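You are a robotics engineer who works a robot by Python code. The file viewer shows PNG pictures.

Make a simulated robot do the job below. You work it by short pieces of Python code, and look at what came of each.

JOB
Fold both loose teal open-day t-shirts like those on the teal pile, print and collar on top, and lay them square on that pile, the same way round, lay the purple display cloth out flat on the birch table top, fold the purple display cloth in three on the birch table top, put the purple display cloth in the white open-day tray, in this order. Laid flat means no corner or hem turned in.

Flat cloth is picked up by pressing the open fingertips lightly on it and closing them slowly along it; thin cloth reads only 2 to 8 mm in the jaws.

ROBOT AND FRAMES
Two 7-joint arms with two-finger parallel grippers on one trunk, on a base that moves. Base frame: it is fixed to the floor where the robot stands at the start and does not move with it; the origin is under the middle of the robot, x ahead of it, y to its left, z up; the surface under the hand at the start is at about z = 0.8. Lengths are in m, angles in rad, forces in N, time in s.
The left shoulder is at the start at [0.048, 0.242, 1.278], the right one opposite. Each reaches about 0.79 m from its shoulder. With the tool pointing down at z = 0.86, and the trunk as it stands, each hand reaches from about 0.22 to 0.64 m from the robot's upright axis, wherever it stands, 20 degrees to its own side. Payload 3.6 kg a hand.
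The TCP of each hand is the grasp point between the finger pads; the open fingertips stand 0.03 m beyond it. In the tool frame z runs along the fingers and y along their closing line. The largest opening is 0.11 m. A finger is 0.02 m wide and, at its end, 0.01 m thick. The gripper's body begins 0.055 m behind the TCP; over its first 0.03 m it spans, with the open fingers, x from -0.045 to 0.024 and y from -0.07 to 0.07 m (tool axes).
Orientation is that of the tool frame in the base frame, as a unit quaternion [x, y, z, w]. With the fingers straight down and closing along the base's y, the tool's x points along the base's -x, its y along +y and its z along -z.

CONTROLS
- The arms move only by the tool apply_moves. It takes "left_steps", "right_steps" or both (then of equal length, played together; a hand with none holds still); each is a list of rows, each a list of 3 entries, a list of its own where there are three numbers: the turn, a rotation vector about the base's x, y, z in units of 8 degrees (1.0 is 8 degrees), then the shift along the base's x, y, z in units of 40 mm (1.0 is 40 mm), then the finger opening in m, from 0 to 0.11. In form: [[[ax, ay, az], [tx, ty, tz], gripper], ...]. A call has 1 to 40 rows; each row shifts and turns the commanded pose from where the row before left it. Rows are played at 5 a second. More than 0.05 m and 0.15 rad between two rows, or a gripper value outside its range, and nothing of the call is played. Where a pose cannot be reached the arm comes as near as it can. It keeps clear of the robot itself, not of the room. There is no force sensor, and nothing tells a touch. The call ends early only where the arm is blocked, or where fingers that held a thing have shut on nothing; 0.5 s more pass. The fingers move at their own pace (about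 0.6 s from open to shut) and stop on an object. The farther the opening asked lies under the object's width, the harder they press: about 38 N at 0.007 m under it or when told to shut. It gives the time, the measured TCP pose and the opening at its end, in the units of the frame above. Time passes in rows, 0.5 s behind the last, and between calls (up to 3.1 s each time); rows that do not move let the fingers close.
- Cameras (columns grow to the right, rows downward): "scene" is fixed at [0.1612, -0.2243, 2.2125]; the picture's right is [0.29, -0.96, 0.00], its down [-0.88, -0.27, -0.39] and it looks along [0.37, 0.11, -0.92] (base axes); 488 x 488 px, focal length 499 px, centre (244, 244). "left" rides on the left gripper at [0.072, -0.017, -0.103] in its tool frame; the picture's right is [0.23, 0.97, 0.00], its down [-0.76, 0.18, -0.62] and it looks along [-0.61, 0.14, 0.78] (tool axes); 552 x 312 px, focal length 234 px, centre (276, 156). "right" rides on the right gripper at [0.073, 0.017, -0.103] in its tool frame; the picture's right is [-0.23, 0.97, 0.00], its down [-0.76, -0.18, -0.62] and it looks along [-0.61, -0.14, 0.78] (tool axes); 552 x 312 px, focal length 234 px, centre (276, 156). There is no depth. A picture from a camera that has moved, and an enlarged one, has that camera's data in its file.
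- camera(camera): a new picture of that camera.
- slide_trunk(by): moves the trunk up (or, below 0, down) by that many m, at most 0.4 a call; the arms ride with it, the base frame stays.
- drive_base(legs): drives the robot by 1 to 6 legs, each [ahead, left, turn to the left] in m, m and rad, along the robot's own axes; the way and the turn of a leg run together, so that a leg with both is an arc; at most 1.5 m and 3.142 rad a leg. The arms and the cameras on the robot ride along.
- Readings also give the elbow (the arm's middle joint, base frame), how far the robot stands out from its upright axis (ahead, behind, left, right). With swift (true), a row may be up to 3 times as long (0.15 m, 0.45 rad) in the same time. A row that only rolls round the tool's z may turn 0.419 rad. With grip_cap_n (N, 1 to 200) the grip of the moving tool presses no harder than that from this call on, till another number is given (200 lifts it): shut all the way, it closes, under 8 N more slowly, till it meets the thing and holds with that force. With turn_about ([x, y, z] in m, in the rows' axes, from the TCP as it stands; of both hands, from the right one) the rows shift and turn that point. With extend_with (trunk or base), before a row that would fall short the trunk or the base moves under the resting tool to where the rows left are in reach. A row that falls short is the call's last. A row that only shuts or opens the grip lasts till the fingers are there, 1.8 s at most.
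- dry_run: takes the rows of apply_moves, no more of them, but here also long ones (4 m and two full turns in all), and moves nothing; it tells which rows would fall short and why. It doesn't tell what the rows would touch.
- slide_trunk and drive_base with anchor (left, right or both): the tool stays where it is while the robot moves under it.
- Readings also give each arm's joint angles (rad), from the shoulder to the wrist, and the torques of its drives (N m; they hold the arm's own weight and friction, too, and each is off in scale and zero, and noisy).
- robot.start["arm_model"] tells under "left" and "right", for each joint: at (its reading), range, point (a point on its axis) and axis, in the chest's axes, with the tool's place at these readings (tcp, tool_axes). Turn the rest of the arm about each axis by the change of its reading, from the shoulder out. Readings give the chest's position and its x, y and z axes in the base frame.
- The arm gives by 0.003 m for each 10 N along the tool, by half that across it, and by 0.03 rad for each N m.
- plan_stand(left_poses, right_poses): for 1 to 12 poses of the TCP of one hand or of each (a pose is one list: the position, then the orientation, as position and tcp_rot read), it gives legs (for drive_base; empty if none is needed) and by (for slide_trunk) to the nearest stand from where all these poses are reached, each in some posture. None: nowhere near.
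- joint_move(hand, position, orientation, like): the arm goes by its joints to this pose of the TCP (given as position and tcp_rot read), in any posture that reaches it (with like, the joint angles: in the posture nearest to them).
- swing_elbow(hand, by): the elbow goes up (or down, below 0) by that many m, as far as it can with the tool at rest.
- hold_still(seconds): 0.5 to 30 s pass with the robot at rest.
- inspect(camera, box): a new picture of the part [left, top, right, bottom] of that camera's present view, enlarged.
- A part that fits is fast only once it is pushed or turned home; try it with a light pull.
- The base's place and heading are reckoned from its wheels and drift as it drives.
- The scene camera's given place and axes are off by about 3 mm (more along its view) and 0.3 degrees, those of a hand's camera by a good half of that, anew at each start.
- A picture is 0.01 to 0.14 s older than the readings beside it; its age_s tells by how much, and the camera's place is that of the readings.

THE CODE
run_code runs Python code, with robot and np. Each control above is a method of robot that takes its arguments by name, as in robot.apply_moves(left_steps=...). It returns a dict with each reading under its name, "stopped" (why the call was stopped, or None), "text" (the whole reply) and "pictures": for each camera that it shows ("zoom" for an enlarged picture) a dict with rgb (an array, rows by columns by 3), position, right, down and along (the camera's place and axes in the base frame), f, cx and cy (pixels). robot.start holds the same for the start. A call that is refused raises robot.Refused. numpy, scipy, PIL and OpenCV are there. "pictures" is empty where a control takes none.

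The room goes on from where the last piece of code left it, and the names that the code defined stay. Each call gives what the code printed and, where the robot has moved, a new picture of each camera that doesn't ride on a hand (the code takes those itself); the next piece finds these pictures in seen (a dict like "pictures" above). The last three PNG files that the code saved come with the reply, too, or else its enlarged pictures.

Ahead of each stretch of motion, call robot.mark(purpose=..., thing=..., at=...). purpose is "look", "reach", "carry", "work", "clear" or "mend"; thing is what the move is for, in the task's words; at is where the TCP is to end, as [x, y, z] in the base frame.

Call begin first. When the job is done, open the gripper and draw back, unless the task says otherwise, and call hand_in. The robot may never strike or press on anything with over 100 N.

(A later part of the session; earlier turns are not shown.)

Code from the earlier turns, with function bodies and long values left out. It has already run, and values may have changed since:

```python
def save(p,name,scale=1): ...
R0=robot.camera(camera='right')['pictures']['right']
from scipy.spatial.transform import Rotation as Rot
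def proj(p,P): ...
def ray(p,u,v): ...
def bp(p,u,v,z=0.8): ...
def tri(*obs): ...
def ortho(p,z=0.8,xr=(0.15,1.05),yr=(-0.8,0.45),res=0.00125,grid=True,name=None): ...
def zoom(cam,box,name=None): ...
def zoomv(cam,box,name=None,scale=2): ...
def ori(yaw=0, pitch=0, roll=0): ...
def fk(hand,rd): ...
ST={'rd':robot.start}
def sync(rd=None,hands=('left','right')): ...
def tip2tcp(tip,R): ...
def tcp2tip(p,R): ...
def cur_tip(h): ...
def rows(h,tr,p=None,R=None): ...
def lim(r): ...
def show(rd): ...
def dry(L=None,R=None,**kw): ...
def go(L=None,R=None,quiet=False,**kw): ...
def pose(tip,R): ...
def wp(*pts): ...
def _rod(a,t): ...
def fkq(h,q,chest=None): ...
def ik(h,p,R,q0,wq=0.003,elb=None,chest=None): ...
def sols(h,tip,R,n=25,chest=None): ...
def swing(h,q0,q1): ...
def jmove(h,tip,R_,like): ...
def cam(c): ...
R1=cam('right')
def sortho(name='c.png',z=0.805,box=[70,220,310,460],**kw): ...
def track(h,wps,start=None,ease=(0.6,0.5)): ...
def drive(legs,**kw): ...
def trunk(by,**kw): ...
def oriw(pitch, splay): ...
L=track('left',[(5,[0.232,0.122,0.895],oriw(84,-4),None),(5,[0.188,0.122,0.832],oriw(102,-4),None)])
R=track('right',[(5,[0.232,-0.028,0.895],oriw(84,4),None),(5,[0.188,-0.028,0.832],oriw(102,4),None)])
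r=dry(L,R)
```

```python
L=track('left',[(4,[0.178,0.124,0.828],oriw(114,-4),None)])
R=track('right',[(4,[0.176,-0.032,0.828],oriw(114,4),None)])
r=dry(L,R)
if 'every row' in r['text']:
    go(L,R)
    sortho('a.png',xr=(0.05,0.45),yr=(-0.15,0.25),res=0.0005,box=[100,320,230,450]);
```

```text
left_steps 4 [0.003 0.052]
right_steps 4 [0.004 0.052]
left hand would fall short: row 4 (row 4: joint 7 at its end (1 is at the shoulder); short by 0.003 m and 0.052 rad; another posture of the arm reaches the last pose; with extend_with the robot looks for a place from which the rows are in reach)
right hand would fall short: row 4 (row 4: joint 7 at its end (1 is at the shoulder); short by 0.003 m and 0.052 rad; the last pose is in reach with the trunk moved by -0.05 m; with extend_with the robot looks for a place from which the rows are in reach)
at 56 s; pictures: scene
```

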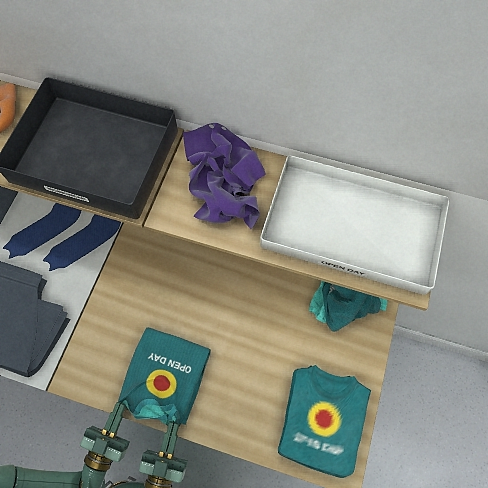

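```python
L=track('left',[(3,[0.178,0.124,0.826],oriw(108,-4),None),(2,[0.174,0.124,0.826],None,0.024),(3,[0.135,0.128,0.83],oriw(104,-4),0.03)])
R=track('right',[(3,[0.176,-0.032,0.826],oriw(108,4),None),(2,[0.172,-0.032,0.826],None,0.024),(3,[0.135,-0.036,0.83],oriw(104,4),0.03)])
r=dry(L,R)
if 'every row' in r['text']:
    robot.mark(purpose='clear',thing='collar of the folded teal t-shirt',at=list(map(float,L[-1][0])))
    go(L,R)
    sortho('a.png',xr=(0.05,0.45),yr=(-0.15,0.25),res=0.0005,box=[100,320,230,450]);
```

```text
left_steps 8 [0.017 0.035]
right_steps 8 [0.016 0.035]
every row is in reach
l tip [0.1341 0.1281 0.8309] err [-0.9  0.1  0.8] rerr 0.003 g 0.0311 elb [-0.117, 0.3399, 0.9862] q [0.276, 0.417, -1.587, 1.267, -1.04, -1.901, 2.897]
r tip [ 0.1337 -0.0358  0.8311] err [-1.3  0.2  1. ] rerr 0.003 g 0.0304 elb [-0.0931, -0.2619, 0.976] q [0.358, 0.154, -1.744, 1.086, -0.829, -2.025, 2.887]
t 58.3 stopped None chest [-0.1941, -0.001, 1.279] base [-0.2239, -0.0029, 0.002]
at 58 s; pictures: scene, a.png
```

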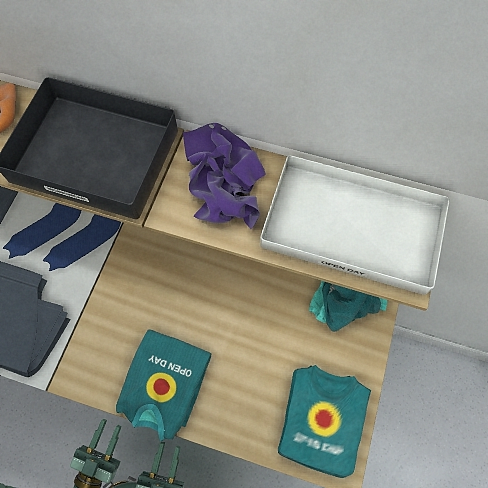

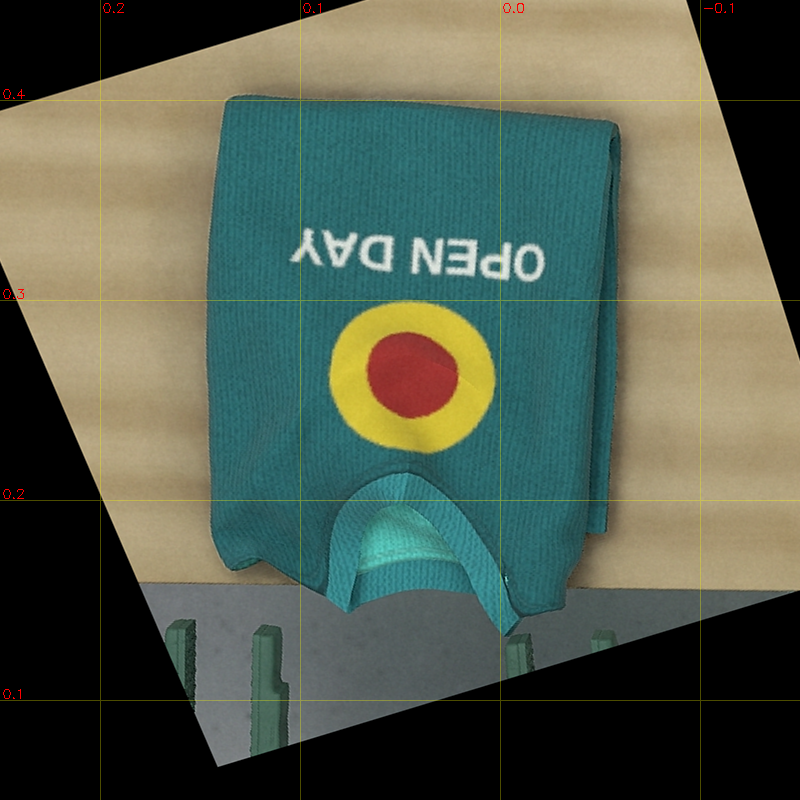

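```python
oT=ori(-4,0,0);cT=np.array([0.283,0.041,0.814])
L=track('left',[(6,[0.16,0.19,0.92],oriw(68,-4),0.034),(9,[0.26,0.27,0.96],ori(0,15,0),0.034),(4,None,None,None)])
R=track('right',[(6,[0.17,-0.02,0.92],oriw(64,2),0.07),(9,[0.275,0.038,0.875],ori(-4,4,0),0.11),(4,cT,oT,0.11)])
r=dry(L,R)
if 'every row' in r['text']:
    robot.mark(purpose='reach',thing='folded teal t-shirt, to turn it the same way round as the pile',at=list(map(float,R[-1][0])))
    go(L,R)
    print(ST['rd']['right_joint torques'])
    save(cam('right'),'b.png',2);save(cam('left'),'a.png',2)
```

```text
left_steps 19 [0.025 0.105]
right_steps 19 [0.025 0.117]
right hand would fall short: row 6 (row 6: the arm would meet the robot's body; short by 0.004 m and 0.035 rad; another posture of the arm reaches the last pose; with extend_with the robot looks for a place from which the rows are in reach)
at 58 s; pictures: scene
```

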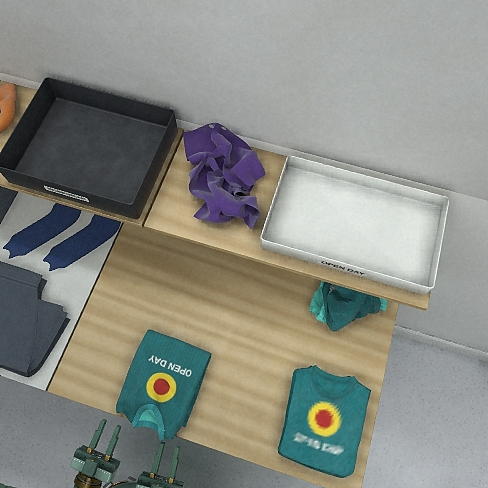

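```python
L=track('left',[(2,[0.135,0.14,0.865],oriw(96,-4),0.034),(5,[0.21,0.20,0.92],oriw(66,-4),0.034),(8,[0.28,0.27,0.96],ori(0,15,0),0.034),(4,None,None,None)])
R=track('right',[(2,[0.135,-0.04,0.865],oriw(96,4),0.04),(5,[0.215,-0.03,0.915],oriw(62,2),0.07),(8,[0.28,0.038,0.875],ori(-4,4,0),0.11),(4,cT,oT,0.11)])
r=dry(L,R)
if 'every row' in r['text']:
    robot.mark(purpose='reach',thing='folded teal t-shirt, to turn it the same way round as the pile',at=list(map(float,R[-1][0])))
    go(L,R)
    print(ST['rd']['right_joint torques'])
    save(cam('right'),'b.png',2);save(cam('left'),'a.png',2)
```

```text
left_steps 19 [0.028 0.112]
right_steps 19 [0.027 0.127]
every row is in reach
l tip [0.2795 0.2698 0.9609] err [-0.5  0.   0.9] rerr 0.007 g 0.0342 elb [0.0189, 0.4759, 1.206] q [1.269, 0.939, -1.414, 1.836, 1.573, -1.569, 1.384]
r tip [0.2822 0.0408 0.8142] err [-0.7 -0.1  0.2] rerr 0.003 g 0.11 elb [0.064, -0.136, 1.106] q [0.963, -0.271, -0.937, 0.607, 1.075, -1.691, 1.321]
t 63.2 stopped None chest [-0.1939, -0.0009, 1.2795] base [-0.224, -0.0029, 0.002]
[14.78, -5.13, 1.65, 4.31, -0.04, -0.05, -0.02]
at 63 s; pictures: scene, b.png, a.png
```

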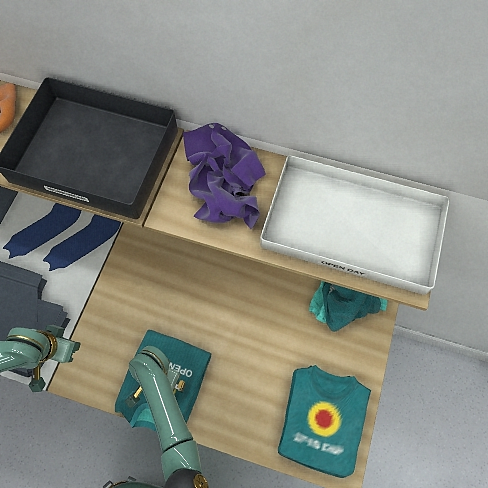

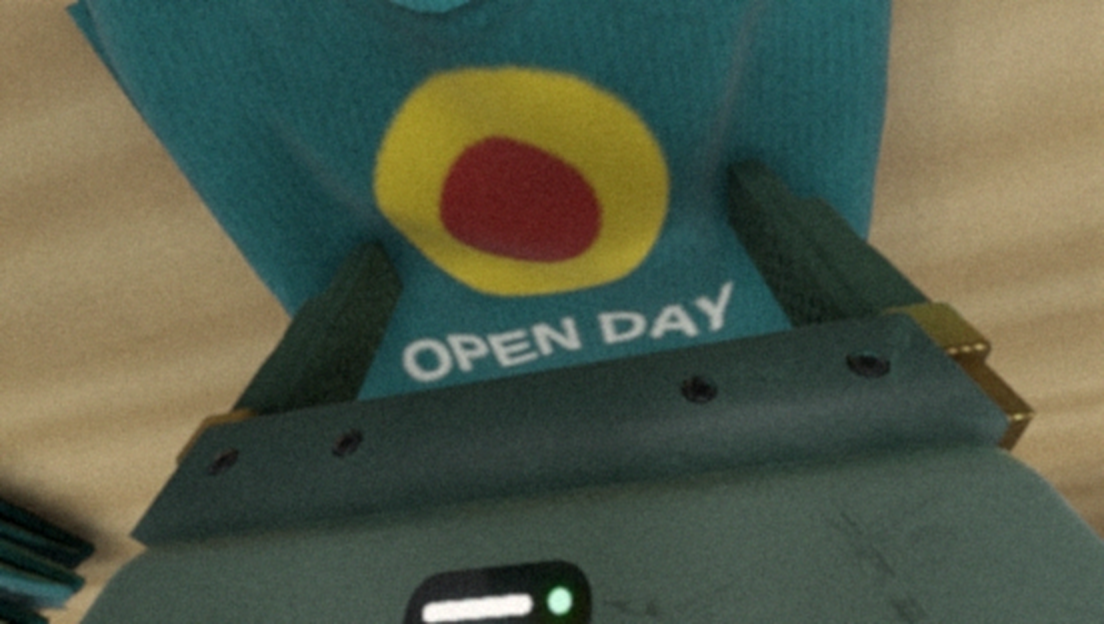

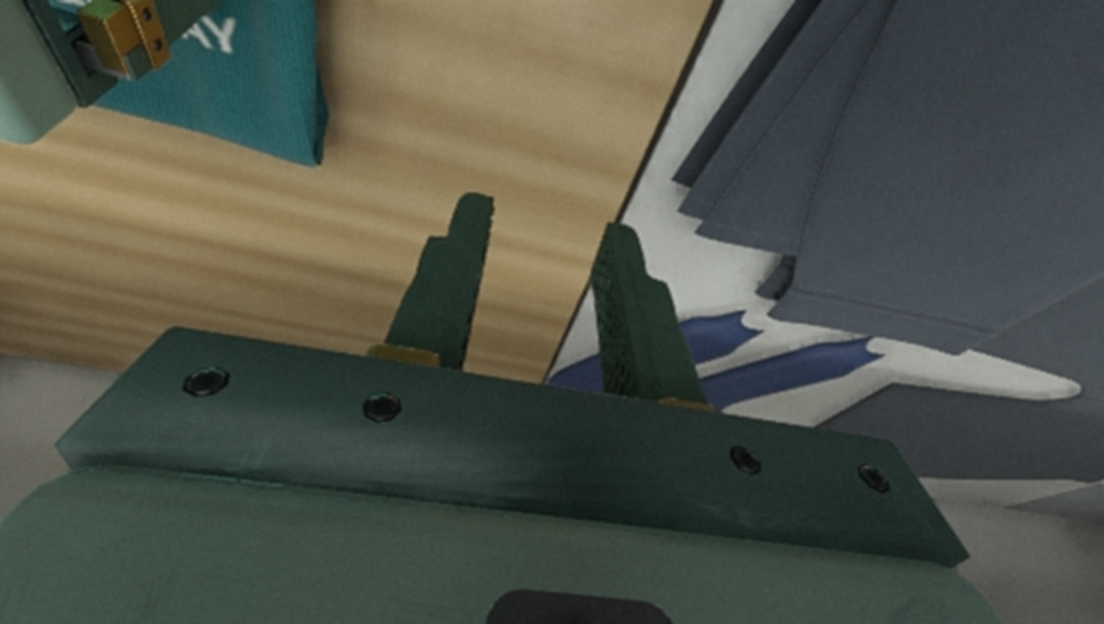

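```python
rd=go(None,track('right',[(2,[0.283,0.041,0.806],None,None)]))
print(rd['right_joint torques'])
```

```text
l tip [0.2792 0.2697 0.9613] err [-0.9 -0.1  1.3] rerr 0.008 g 0.0342 elb [0.0189, 0.4759, 1.206] q [1.269, 0.939, -1.414, 1.836, 1.573, -1.569, 1.384]
r tip [0.2825 0.0411 0.8088] err [-0.5  0.2  2.8] rerr 0.003 g 0.11 elb [0.064, -0.1309, 1.1079] q [0.97, -0.286, -0.942, 0.557, 1.061, -1.649, 1.29]
t 64.0 stopped None chest [-0.1946, -0.001, 1.2797] base [-0.224, -0.0029, 0.002]
[13.25, -4.88, 1.36, 3.22, 0.03, 0.01, 0.03]
at 64 s; pictures: scene
```

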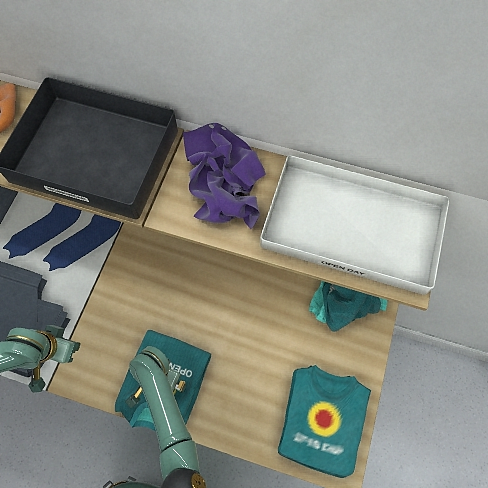

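```python
R=track('right',[(4,[0.305,0.02,0.8065],ori(10,0,0),None),(5,[0.318,-0.005,0.8065],ori(42,0,0),None)])
r=dry(None,R)
if 'every row' in r['text']:
    robot.mark(purpose='work',thing='turn the folded teal t-shirt the same way round as the pile',at=[0.31,-0.06,0.836])
    go(None,R)
    sortho('a.png',xr=(0.1,0.55),yr=(-0.25,0.25),res=0.0006,box=[100,300,260,460]);save(cam('right'),'b.png',2);save(cam('left'),'c.png',2)
```

```text
right_steps 9 [0.009 0.112]
every row is in reach
l tip [0.2792 0.2699 0.9611] err [-0.9  0.1  1.1] rerr 0.008 g 0.0342 elb [0.0189, 0.4759, 1.206] q [1.269, 0.939, -1.414, 1.836, 1.573, -1.569, 1.384]
r tip [ 0.3179 -0.0041  0.809 ] err [-0.1  0.8  2.5] rerr 0.006 g 0.11 elb [0.0811, -0.137, 1.1311] q [1.066, -0.269, -0.929, 0.363, 1.101, -1.534, 0.297]
t 67.1 stopped None chest [-0.1945, -0.0007, 1.2797] base [-0.224, -0.0029, 0.002]
at 67 s; pictures: scene, a.png, b.png, c.png
```

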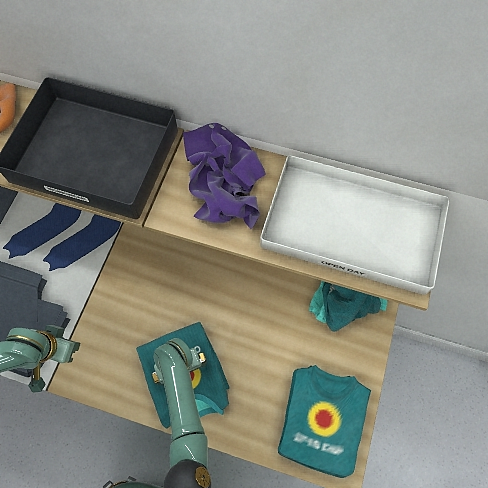

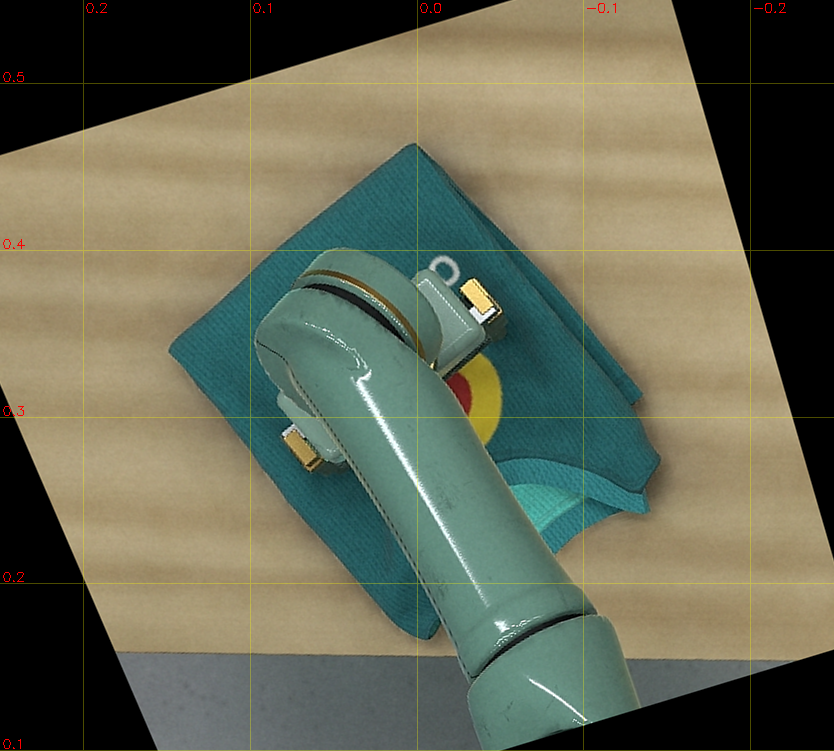

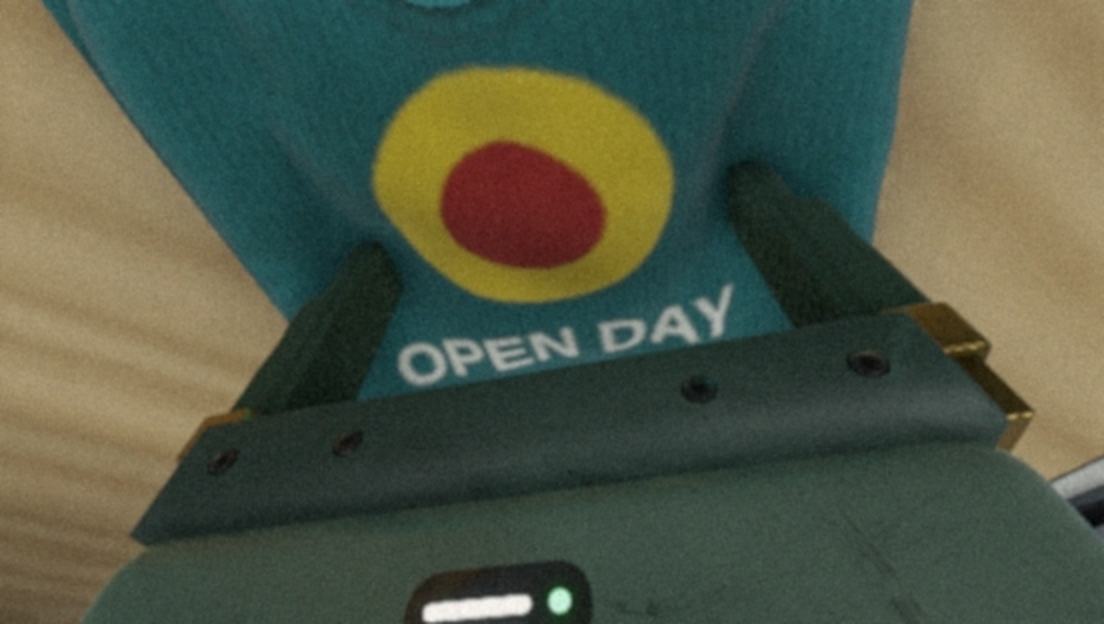

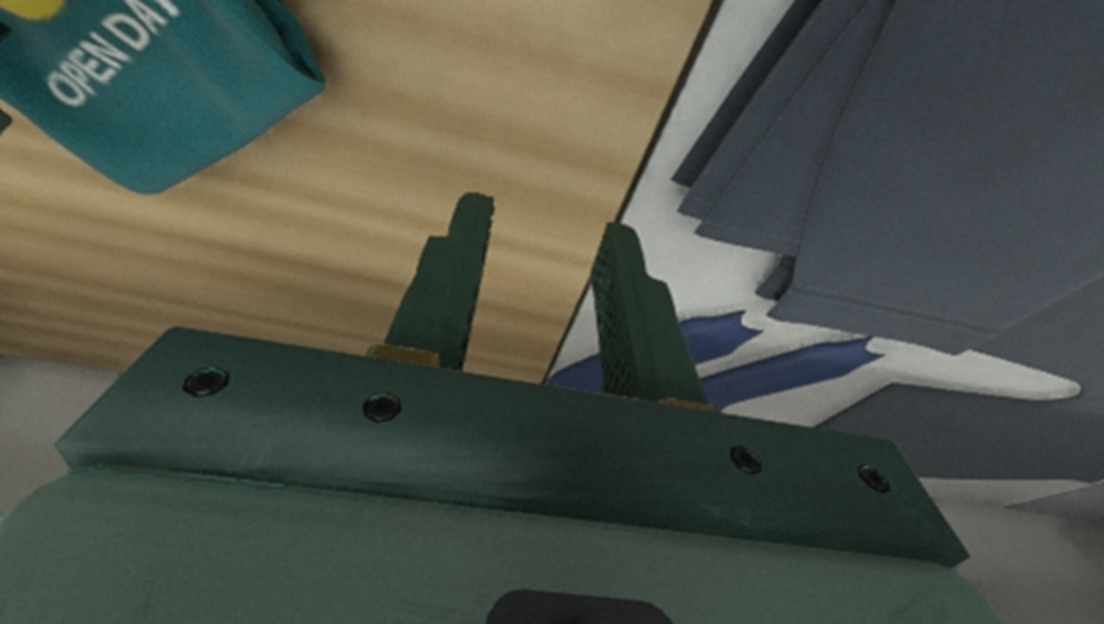

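```python
print('panel corner',tri((R0,150,97.5),(R1,136.5,121.5)),'panel/leg',tri((R0,66,117),(R1,39,143)),'knob',tri((R0,63,66),(R1,27.5,86.5)))
R=track('right',[(9,[0.315,-0.04,0.8065],ori(112,0,0),None),(9,[0.29,-0.06,0.8065],ori(180,0,0),None)])
r=dry(None,R)
if 'every row' in r['text']:
    go(None,R)
    sortho('a.png',xr=(0.1,0.55),yr=(-0.3,0.2),res=0.0006,box=[120,310,280,470]);save(cam('right'),'b.png',2);save(cam('left'),'c.png',2)
```

```text
panel corner (array([ 0.70234975, -1.16076039,  0.0302966 ]), [array([-0.2, -0.1]), array([0.2, 0.1])]) panel/leg (array([ 0.71576579, -1.88219007, -0.01268109]), [array([0.3, 0.2]), array([-0.4, -0.2])]) knob (array([ 0.38662388, -1.53523447,  0.07149379]), [array([0.2, 0.2]), array([-0.3, -0.2])])
right_steps 18 [0.005 0.136]
every row is in reach
l tip [0.2792 0.2697 0.9611] err [-0.8 -0.1  1.1] rerr 0.007 g 0.0342 elb [0.0189, 0.4759, 1.206] q [1.271, 0.939, -1.414, 1.838, 1.574, -1.571, 1.386]
r tip [ 0.2896 -0.0604  0.8085] err [-0.4 -0.3  2. ] rerr 0.003 g 0.1099 elb [0.074, -0.2449, 1.0861] q [0.949, 0.091, -1.131, 0.981, 1.34, -1.733, -1.827]
t 71.2 stopped None chest [-0.1943, -0.001, 1.2794] base [-0.224, -0.0029, 0.002]
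at 71 s; pictures: scene, a.png, b.png, c.png
```

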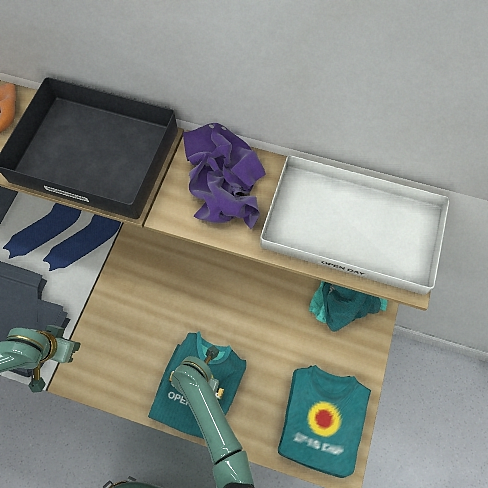

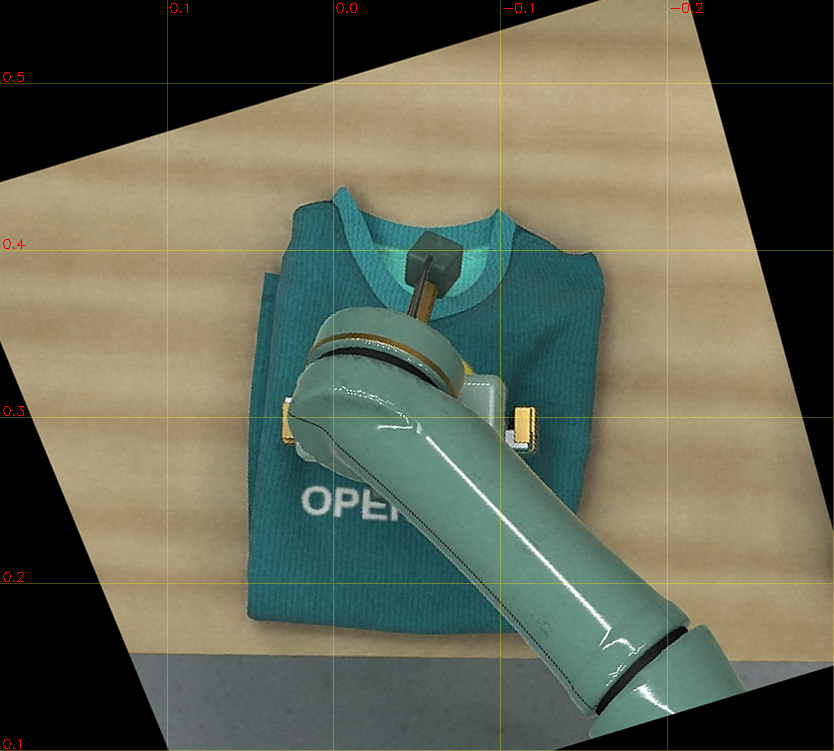

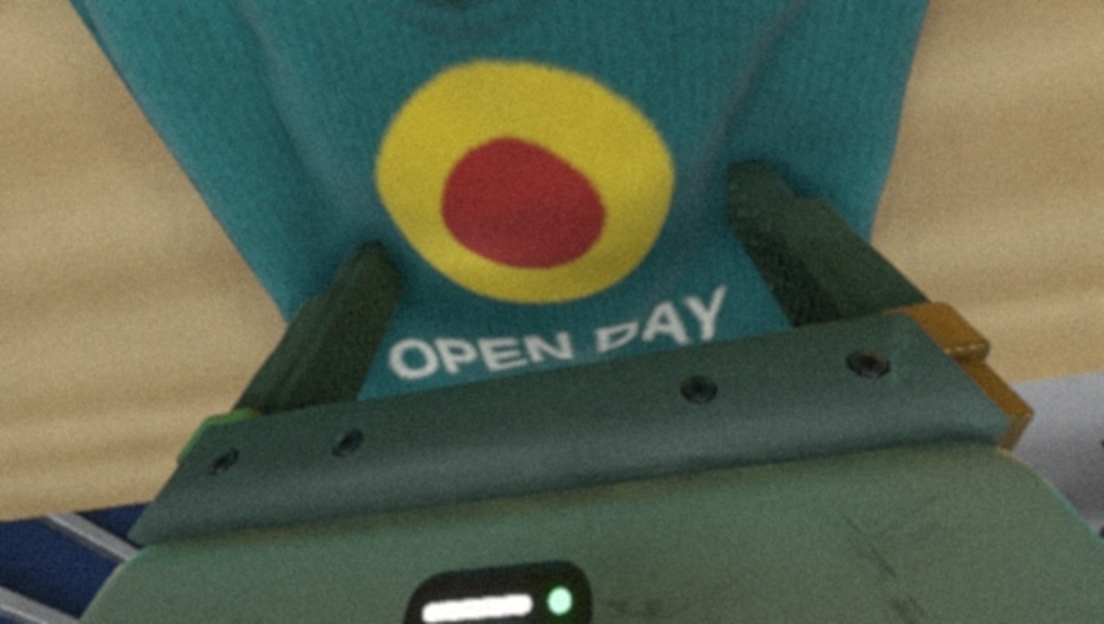

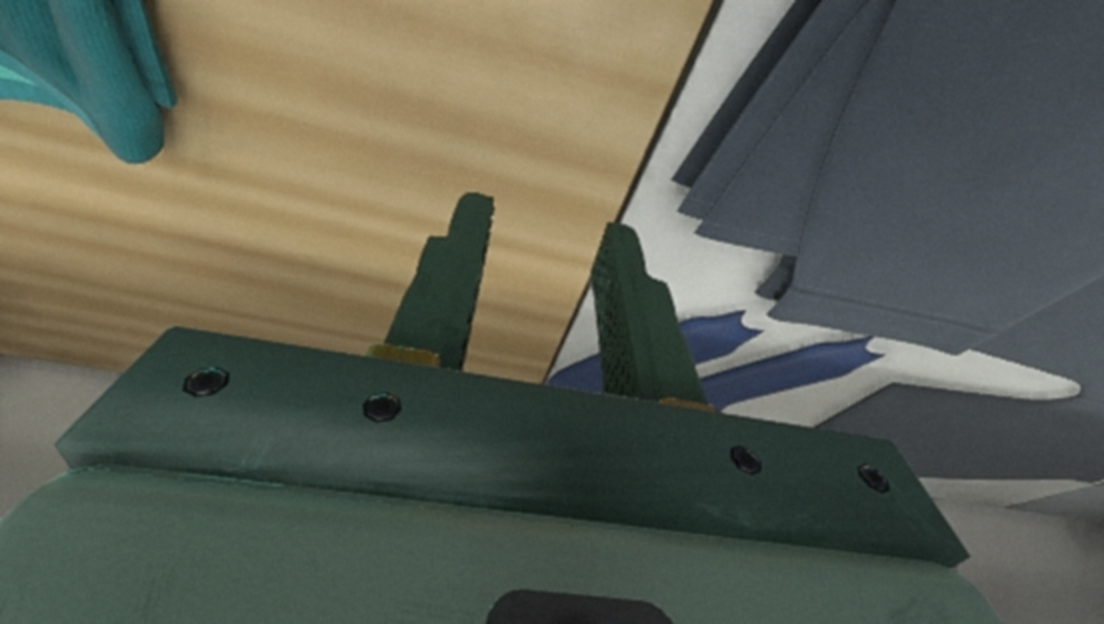

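```python
def oside(h,pitch,splay=5):
    s=1 if h=='left' else -1
    return Rot.from_euler('z',-s*splay,degrees=True)*ori(-90*s,pitch,0)
print(oside('left',90).as_matrix().round(2))
cy=-0.13
r=robot.plan_stand(left_poses=[pose([0.10,cy+0.068,0.81],oside('left',90)),pose([0.33,cy+0.068,1.09],oside('left',65)),pose([0.46,-0.332,1.07],oside('left',65)),pose([0.17,-0.332,0.87],oside('left',88))],
 right_poses=[pose([0.10,cy-0.068,0.81],oside('right',90)),pose([0.33,cy-0.068,1.09],oside('right',65)),pose([0.46,-0.468,1.07],oside('right',65)),pose([0.17,-0.468,0.87],oside('right',88))])
print(r['text'])
def fake_chest(bx,by,dz=0):
    rd=dict(ST['rd']);c=np.array(rd['chest position'],float);b=rd['robot x, y, heading']
    rd['chest position']=c+[bx-b[0],by-b[1],dz];return rd
ch=fake_chest(-0.29,-0.31)
for h,s in(('left',1),('right',-1)):
  for tip,pt in(([0.10,cy+s*0.068,0.81],90),([0.33,cy+s*0.068,1.09],65),([0.46,-0.4+s*0.068,1.07],65),([0.17,-0.4+s*0.068,0.87],88)):
    R_=oside(h,pt);q,e=ik(h,tip2tcp(tip,R_),R_,np.array([0.6,0.5,-1.5,1.5,0,-1.7,1.0]),chest=ch);print(h,tip,q.round(2),'%.3f'%e,fkq(h,q,ch)[2][[3,5]].round(2).tolist())
```

```text
[[ 0.09  0.    1.  ]
 [ 1.    0.   -0.09]
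 [-0.    1.   -0.  ]]
legs: [[0.0, -0.3, 0.0]]
by: -0.1
left [0.1, -0.062, 0.81] [ 0.55  0.72 -1.91  1.47 -0.73 -1.8   1.45] 0.000 [[-0.14, 0.12, 1.05], [-0.12, -0.04, 0.81]]
left [0.33, -0.062, 1.09] [ 1.13  0.95 -1.24  1.95  0.56 -1.11 -0.07] 0.000 [[-0.06, 0.17, 1.19], [0.13, -0.04, 1.18]]
left [0.46, -0.332, 1.07] [ 1.35 -0.06 -1.4   0.83  0.45 -0.98 -0.07] 0.000 [[0.06, -0.11, 1.19], [0.26, -0.31, 1.16]]
left [0.17, -0.332, 0.87] [ 0.68  0.11 -1.8   1.33 -0.41 -1.77  0.97] 0.000 [[-0.07, -0.06, 1.02], [-0.05, -0.31, 0.88]]
right [0.1, -0.198, 0.81] [ 0.46 -0.31 -1.93  0.66 -0.47 -1.79  1.23] 0.000 [[-0.14, -0.43, 1.01], [-0.12, -0.22, 0.81]]
right [0.33, -0.198, 1.09] [ 1.23 -0.1  -1.36  1.33  0.5  -1.61  0.23] 0.000 [[0.04, -0.49, 1.16], [0.13, -0.22, 1.18]]
right [0.46, -0.468, 1.07] [ 1.38  0.48 -1.49  1.26  0.54 -0.86 -0.1 ] 0.000 [[0.04, -0.67, 1.2], [0.26, -0.49, 1.16]]
right [0.17, -0.468, 0.87] [ 0.72  0.63 -1.84  1.66 -0.56 -1.68  1.1 ] 0.000 [[-0.09, -0.71, 1.06], [-0.05, -0.49, 0.88]]
at 71 s; pictures: scene
```

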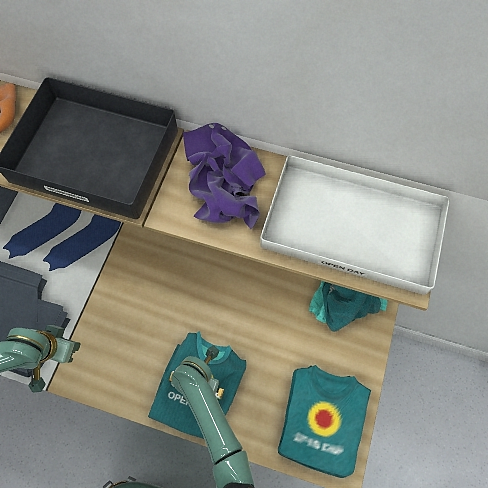

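```python
R=track('right',[(7,[0.236,-0.13,0.8065],ori(183,0,0),None),(1,None,None,None),(2,[0.236,-0.13,0.85],None,None),(6,[0.24,-0.02,0.94],ori(150,25,0),0.06)])
L=track('left',[(10,None,None,None),(6,[0.25,0.25,0.95],ori(-35,35,0),0.06)])
r=dry(L,R)
if 'every row' in r['text']:
    robot.mark(purpose='work',thing='slide the folded teal t-shirt to the table edge to grip it',at=[0.236,-0.13,0.836])
    go(L[:8],R[:8],quiet=True)
    robot.mark(purpose='reach',thing='fold edge of the folded teal t-shirt',at=[0.12,-0.19,0.81])
    go(L[8:],R[8:])
    drive([[-0.066,-0.297,0]])
    sortho('a.png',xr=(0.05,0.5),yr=(-0.55,0.05),res=0.0006,box=[170,290,370,488]);save(cam('right'),'b.png',2);save(cam('left'),'c.png',2)
```

```text
left_steps 16 [0.01  0.117]
right_steps 16 [0.029 0.12 ]
every row is in reach
l tip [0.2494 0.2508 0.9506] err [-0.5  0.7  0.6] rerr 0.005 g 0.0601 elb [-0.018, 0.4969, 1.189] q [1.119, 1.047, -1.485, 2.171, 0.955, -1.426, 1.103]
r tip [ 0.2388 -0.0201  0.9404] err [-1.2 -0.2  0.4] rerr 0.004 g 0.0599 elb [0.0649, -0.2929, 1.082] q [0.929, 0.25, -1.223, 1.831, 1.216, -2.133, -0.609]
t 75.8 stopped None chest [-0.1938, -0.001, 1.2792] base [-0.224, -0.0029, 0.002]
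l tip [ 0.1852 -0.0412  0.951 ] err [0. 0. 0.] rerr 0.000 g 0.0601 elb [-0.0831, 0.205, 1.188] q [1.115, 1.047, -1.485, 2.175, 0.942, -1.424, 1.108]
r tip [ 0.1758 -0.3118  0.9407] err [0. 0. 0.] rerr 0.000 g 0.0599 elb [0.003, -0.5851, 1.082] q [0.929, 0.25, -1.223, 1.831, 1.216, -2.133, -0.609]
t 78.5 stopped None chest [-0.2573, -0.2939, 1.2793] base [-0.2848, -0.2943, 0.008]
at 78 s; pictures: scene, a.png, b.png, c.png
```

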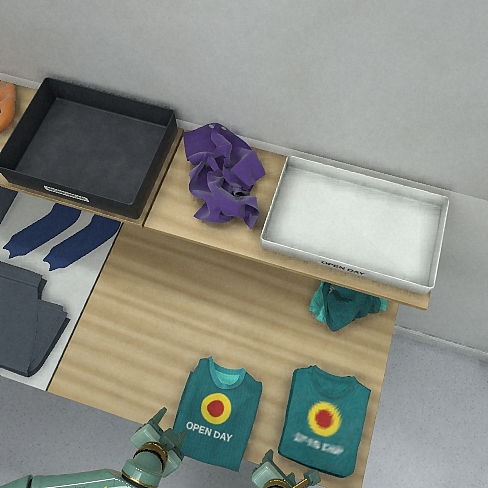

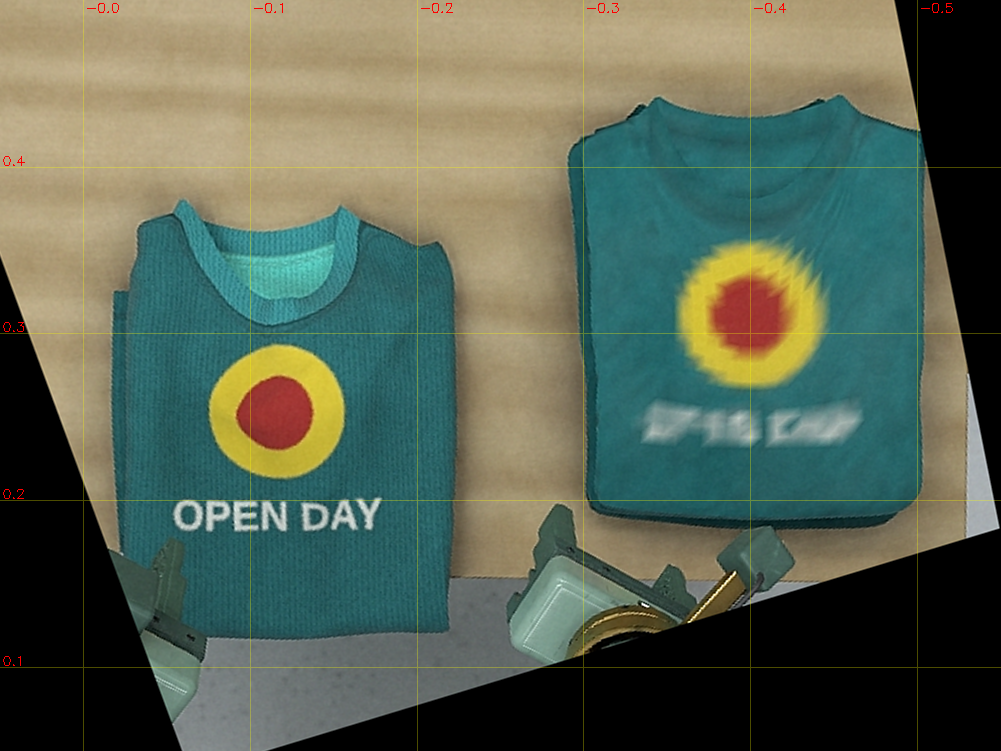

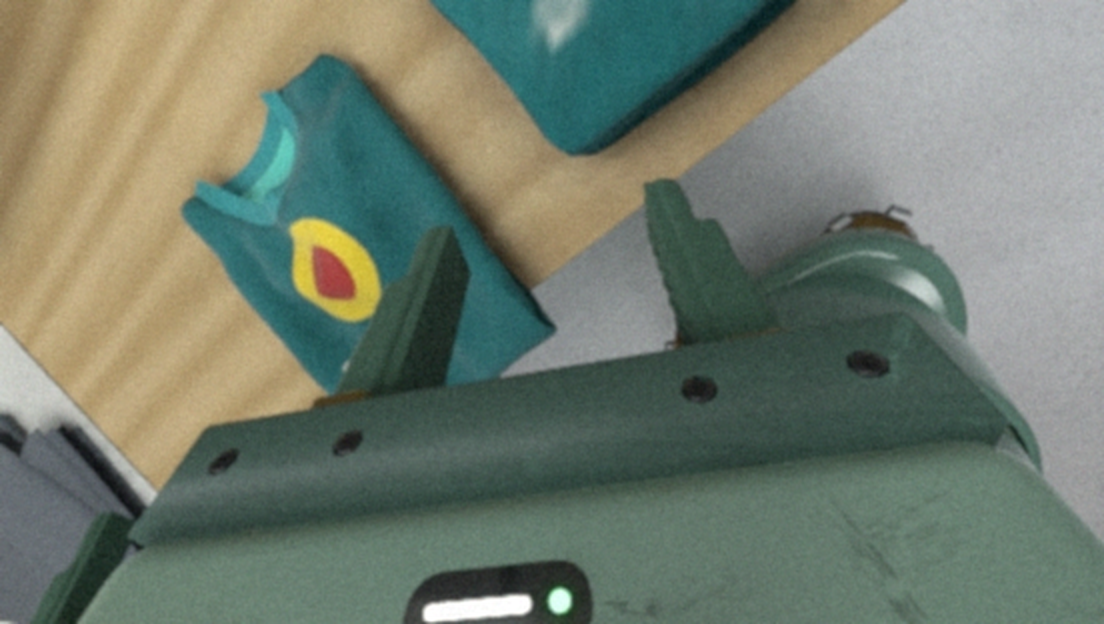

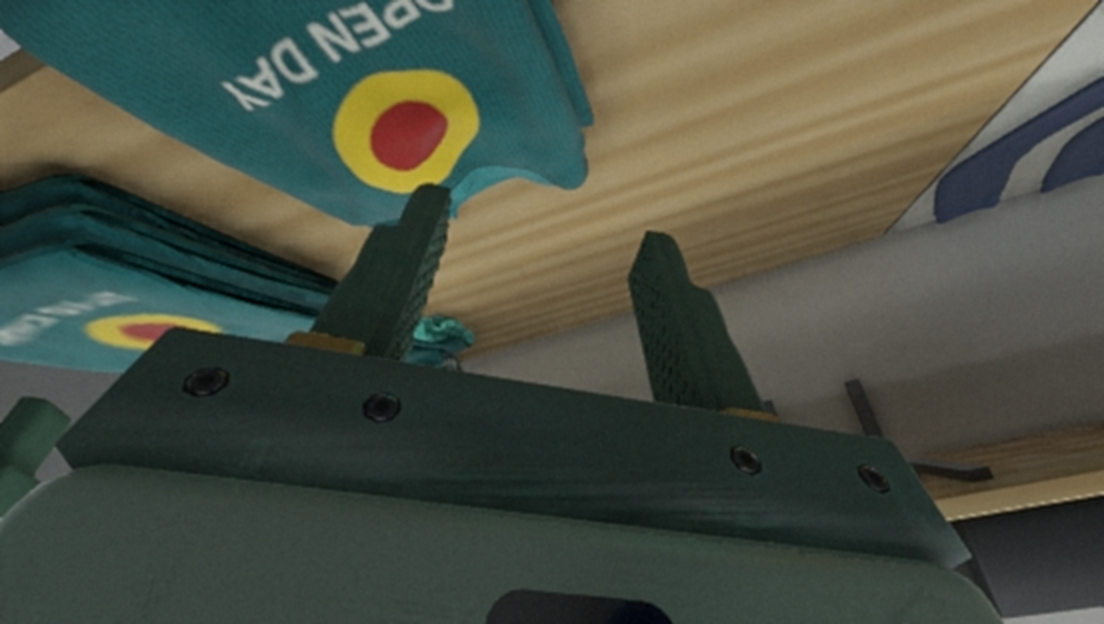

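```python
Lc=cam('left');Rc=cam('right')
print('edge',bp(Rc,266.5,143.5,0.8),bp(Rc,450,0,0.8),'fold corner',bp(Rc,277.5,163.5,0.805))
Sc=sortho('a.png',xr=(0.05,0.5),yr=(-0.55,0.05),res=0.0006,box=[170,290,370,488])
def sray(x,y,z=0.805,p=None):
    p=p or Sc;u,v=proj(p,[x,y,z]);return (p,u,v)
print('shirt red',tri((Lc,204,68),(Rc,166,136)),tri((Lc,204,68),sray(0.2525,-0.115))[0],tri((Rc,166,136),sray(0.2525,-0.115))[0])
print('pile red',tri((Lc,78,166),sray(0.311,-0.401)))
print('pile corner',tri((Lc,39,123),(Rc,288,76)))
```

```text
edge [ 0.16350317 -0.22694667  0.8       ] [ 0.16482488 -0.4623316   0.8       ] fold corner [ 0.13339011 -0.22384386  0.805     ]
shirt red (array([ 0.2569448 , -0.12356441,  0.82376255]), [array([1.4, 1.4]), array([1.6, 0.4])]) [ 0.24972045 -0.11870187  0.82945438] [ 0.25572802 -0.1175583   0.8205984 ]
pile red (array([ 0.30551891, -0.39519157,  0.85269721]), [array([0.5, 0. ]), array([0.1, 0.6])])
pile corner (array([ 0.20583621, -0.31284009,  0.84594557]), [array([-1.9, -0.6]), array([-1.4, -0.8])])
at 78 s; pictures: a.png
```

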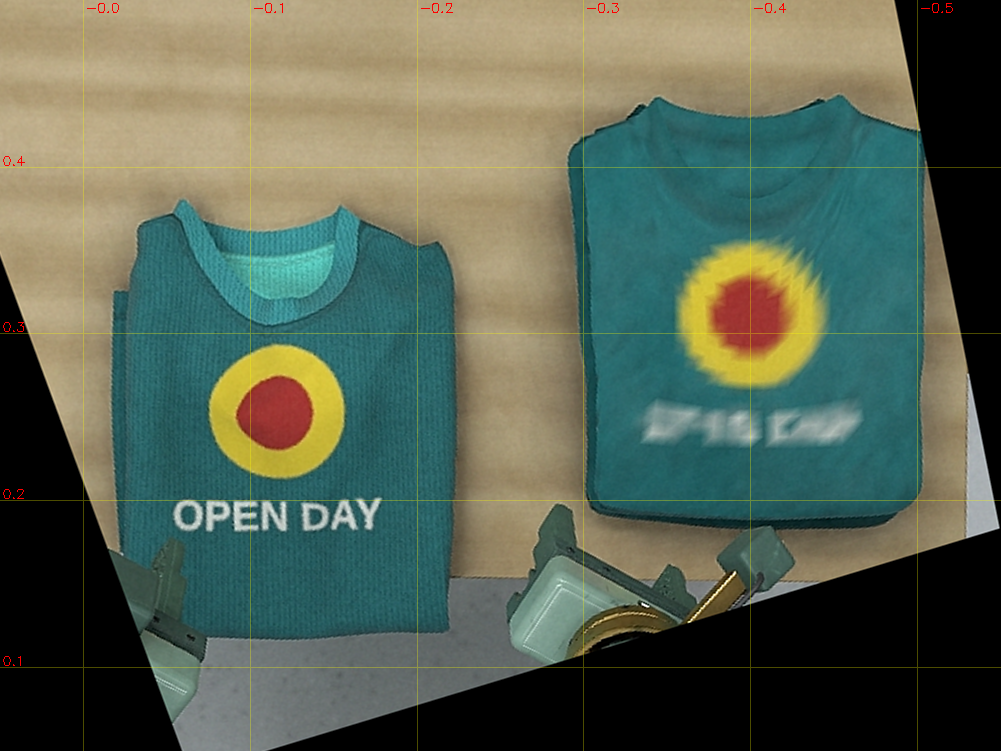

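```python
oL=oside('left',88);oR=oside('right',88)
L=track('left',[(8,[0.125,-0.045,0.885],oside('left',62)*Rot.from_euler('z',-18,degrees=True),0.06),(6,[0.10,-0.056,0.818],oside('left',84),0.06),(2,[0.108,-0.056,0.808],oL,0.06)])
R=track('right',[(8,[0.13,-0.235,0.89],oside('right',58)*Rot.from_euler('z',-18,degrees=True),0.06),(6,[0.103,-0.194,0.818],oside('right',84),0.06),(2,[0.110,-0.193,0.808],oR,0.06)])
r=dry(L,R)
print([np.round(x[1].apply([1,0,0]),2).tolist() for x in L[::3]]);print([np.round(x[1].apply([1,0,0]),2).tolist() for x in R[::3]])
```

```text
left_steps 16 [0.016 0.106]
right_steps 16 [0.019 0.109]
right hand would fall short: row 14, 15, 16 (row 14: the arm would meet the robot's body; short by 0.004 m and 0.035 rad; the last pose is in reach with the trunk moved by -0.05 m; with extend_with the robot looks for a place from which the rows are in reach)
[[-0.6, 0.64, -0.47], [-0.38, 0.82, -0.43], [-0.14, 0.94, -0.32], [-0.0, 0.98, -0.19], [0.07, 1.0, -0.05], [0.09, 1.0, -0.0]]
[[0.73, -0.57, 0.38], [0.54, -0.76, 0.38], [0.32, -0.9, 0.3], [0.18, -0.97, 0.19], [0.11, -0.99, 0.05], [0.09, -1.0, -0.0]]
at 78 s; pictures: scene
```

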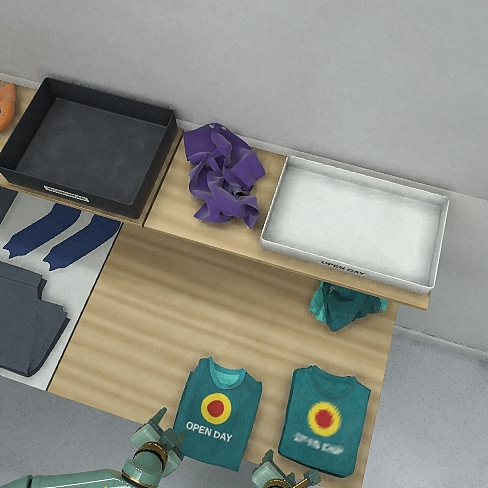

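```python
for sp,pt in((15,88),(25,88),(5,75),(20,80)):
    oR=oside('right',pt,sp)
    R=track('right',[(8,[0.13,-0.235,0.89],oside('right',58,sp/2)*Rot.from_euler('z',-18,degrees=True),0.06),(6,[0.108,-0.197,0.818],oside('right',pt-4,sp),0.06),(2,[0.114,-0.196,0.808],oR,0.06),(3,[0.153,-0.19,0.806],None,None)])
    print(sp,pt);r=dry(L+[L[-1]]*3,R)
```

```text
15 88
left_steps 19 [0.016 0.106]
right_steps 19 [0.019 0.106]
every row is in reach
25 88
left_steps 19 [0.016 0.106]
right_steps 19 [0.018 0.101]
every row is in reach
5 75
left_steps 19 [0.016 0.106]
right_steps 19 [0.018 0.112]
every row is in reach
20 80
left_steps 19 [0.016 0.106]
right_steps 19 [0.018 0.103]
every row is in reach
at 78 s; pictures: scene
```

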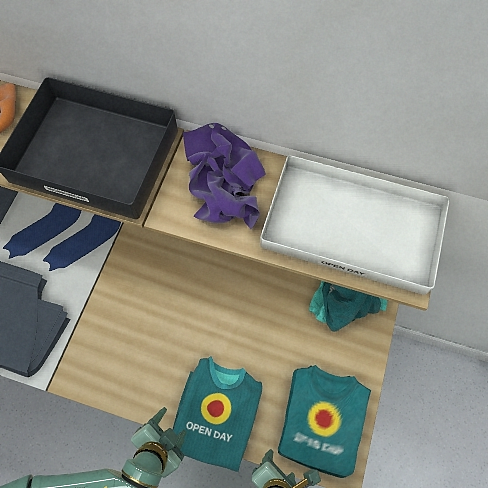

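```python
oL=oside('left',85,12);oR=oside('right',85,12)
L=track('left',[(8,[0.125,-0.043,0.885],oside('left',60,6)*Rot.from_euler('z',-18,degrees=True),0.06),(6,[0.104,-0.05,0.818],oside('left',81,12),0.06),(2,[0.110,-0.051,0.808],oL,0.06)])
R=track('right',[(8,[0.13,-0.235,0.89],oside('right',58,6)*Rot.from_euler('z',-18,degrees=True),0.06),(6,[0.108,-0.199,0.818],oside('right',81,12),0.06),(2,[0.114,-0.198,0.808],oR,0.06)])
r=dry(L,R)
if 'every row' in r['text']:
    go(L,R)
    Sc=sortho('a.png',xr=(0.05,0.5),yr=(-0.55,0.05),res=0.0006,box=[170,290,370,488]);Rc=cam('right');Lc=cam('left');save(Rc,'b.png',2);save(Lc,'c.png',2)
```

```text
left_steps 16 [0.015 0.105]
right_steps 16 [0.018 0.108]
every row is in reach
l tip [ 0.1111 -0.0511  0.8077] err [ 1.1 -0.1 -0.2] rerr 0.003 g 0.0601 elb [-0.1383, 0.1561, 1.065] q [0.555, 0.81, -1.85, 1.534, -0.918, -1.522, 1.332]
r tip [ 0.1151 -0.1976  0.8074] err [ 1.1  0.3 -0.4] rerr 0.006 g 0.0599 elb [-0.1199, -0.4821, 0.9918] q [0.483, -0.077, -1.77, 1.012, -0.667, -1.567, 0.972]
t 82.8 stopped None chest [-0.2571, -0.293, 1.2793] base [-0.2848, -0.294, 0.01]
at 83 s; pictures: scene, a.png, b.png, c.png
```

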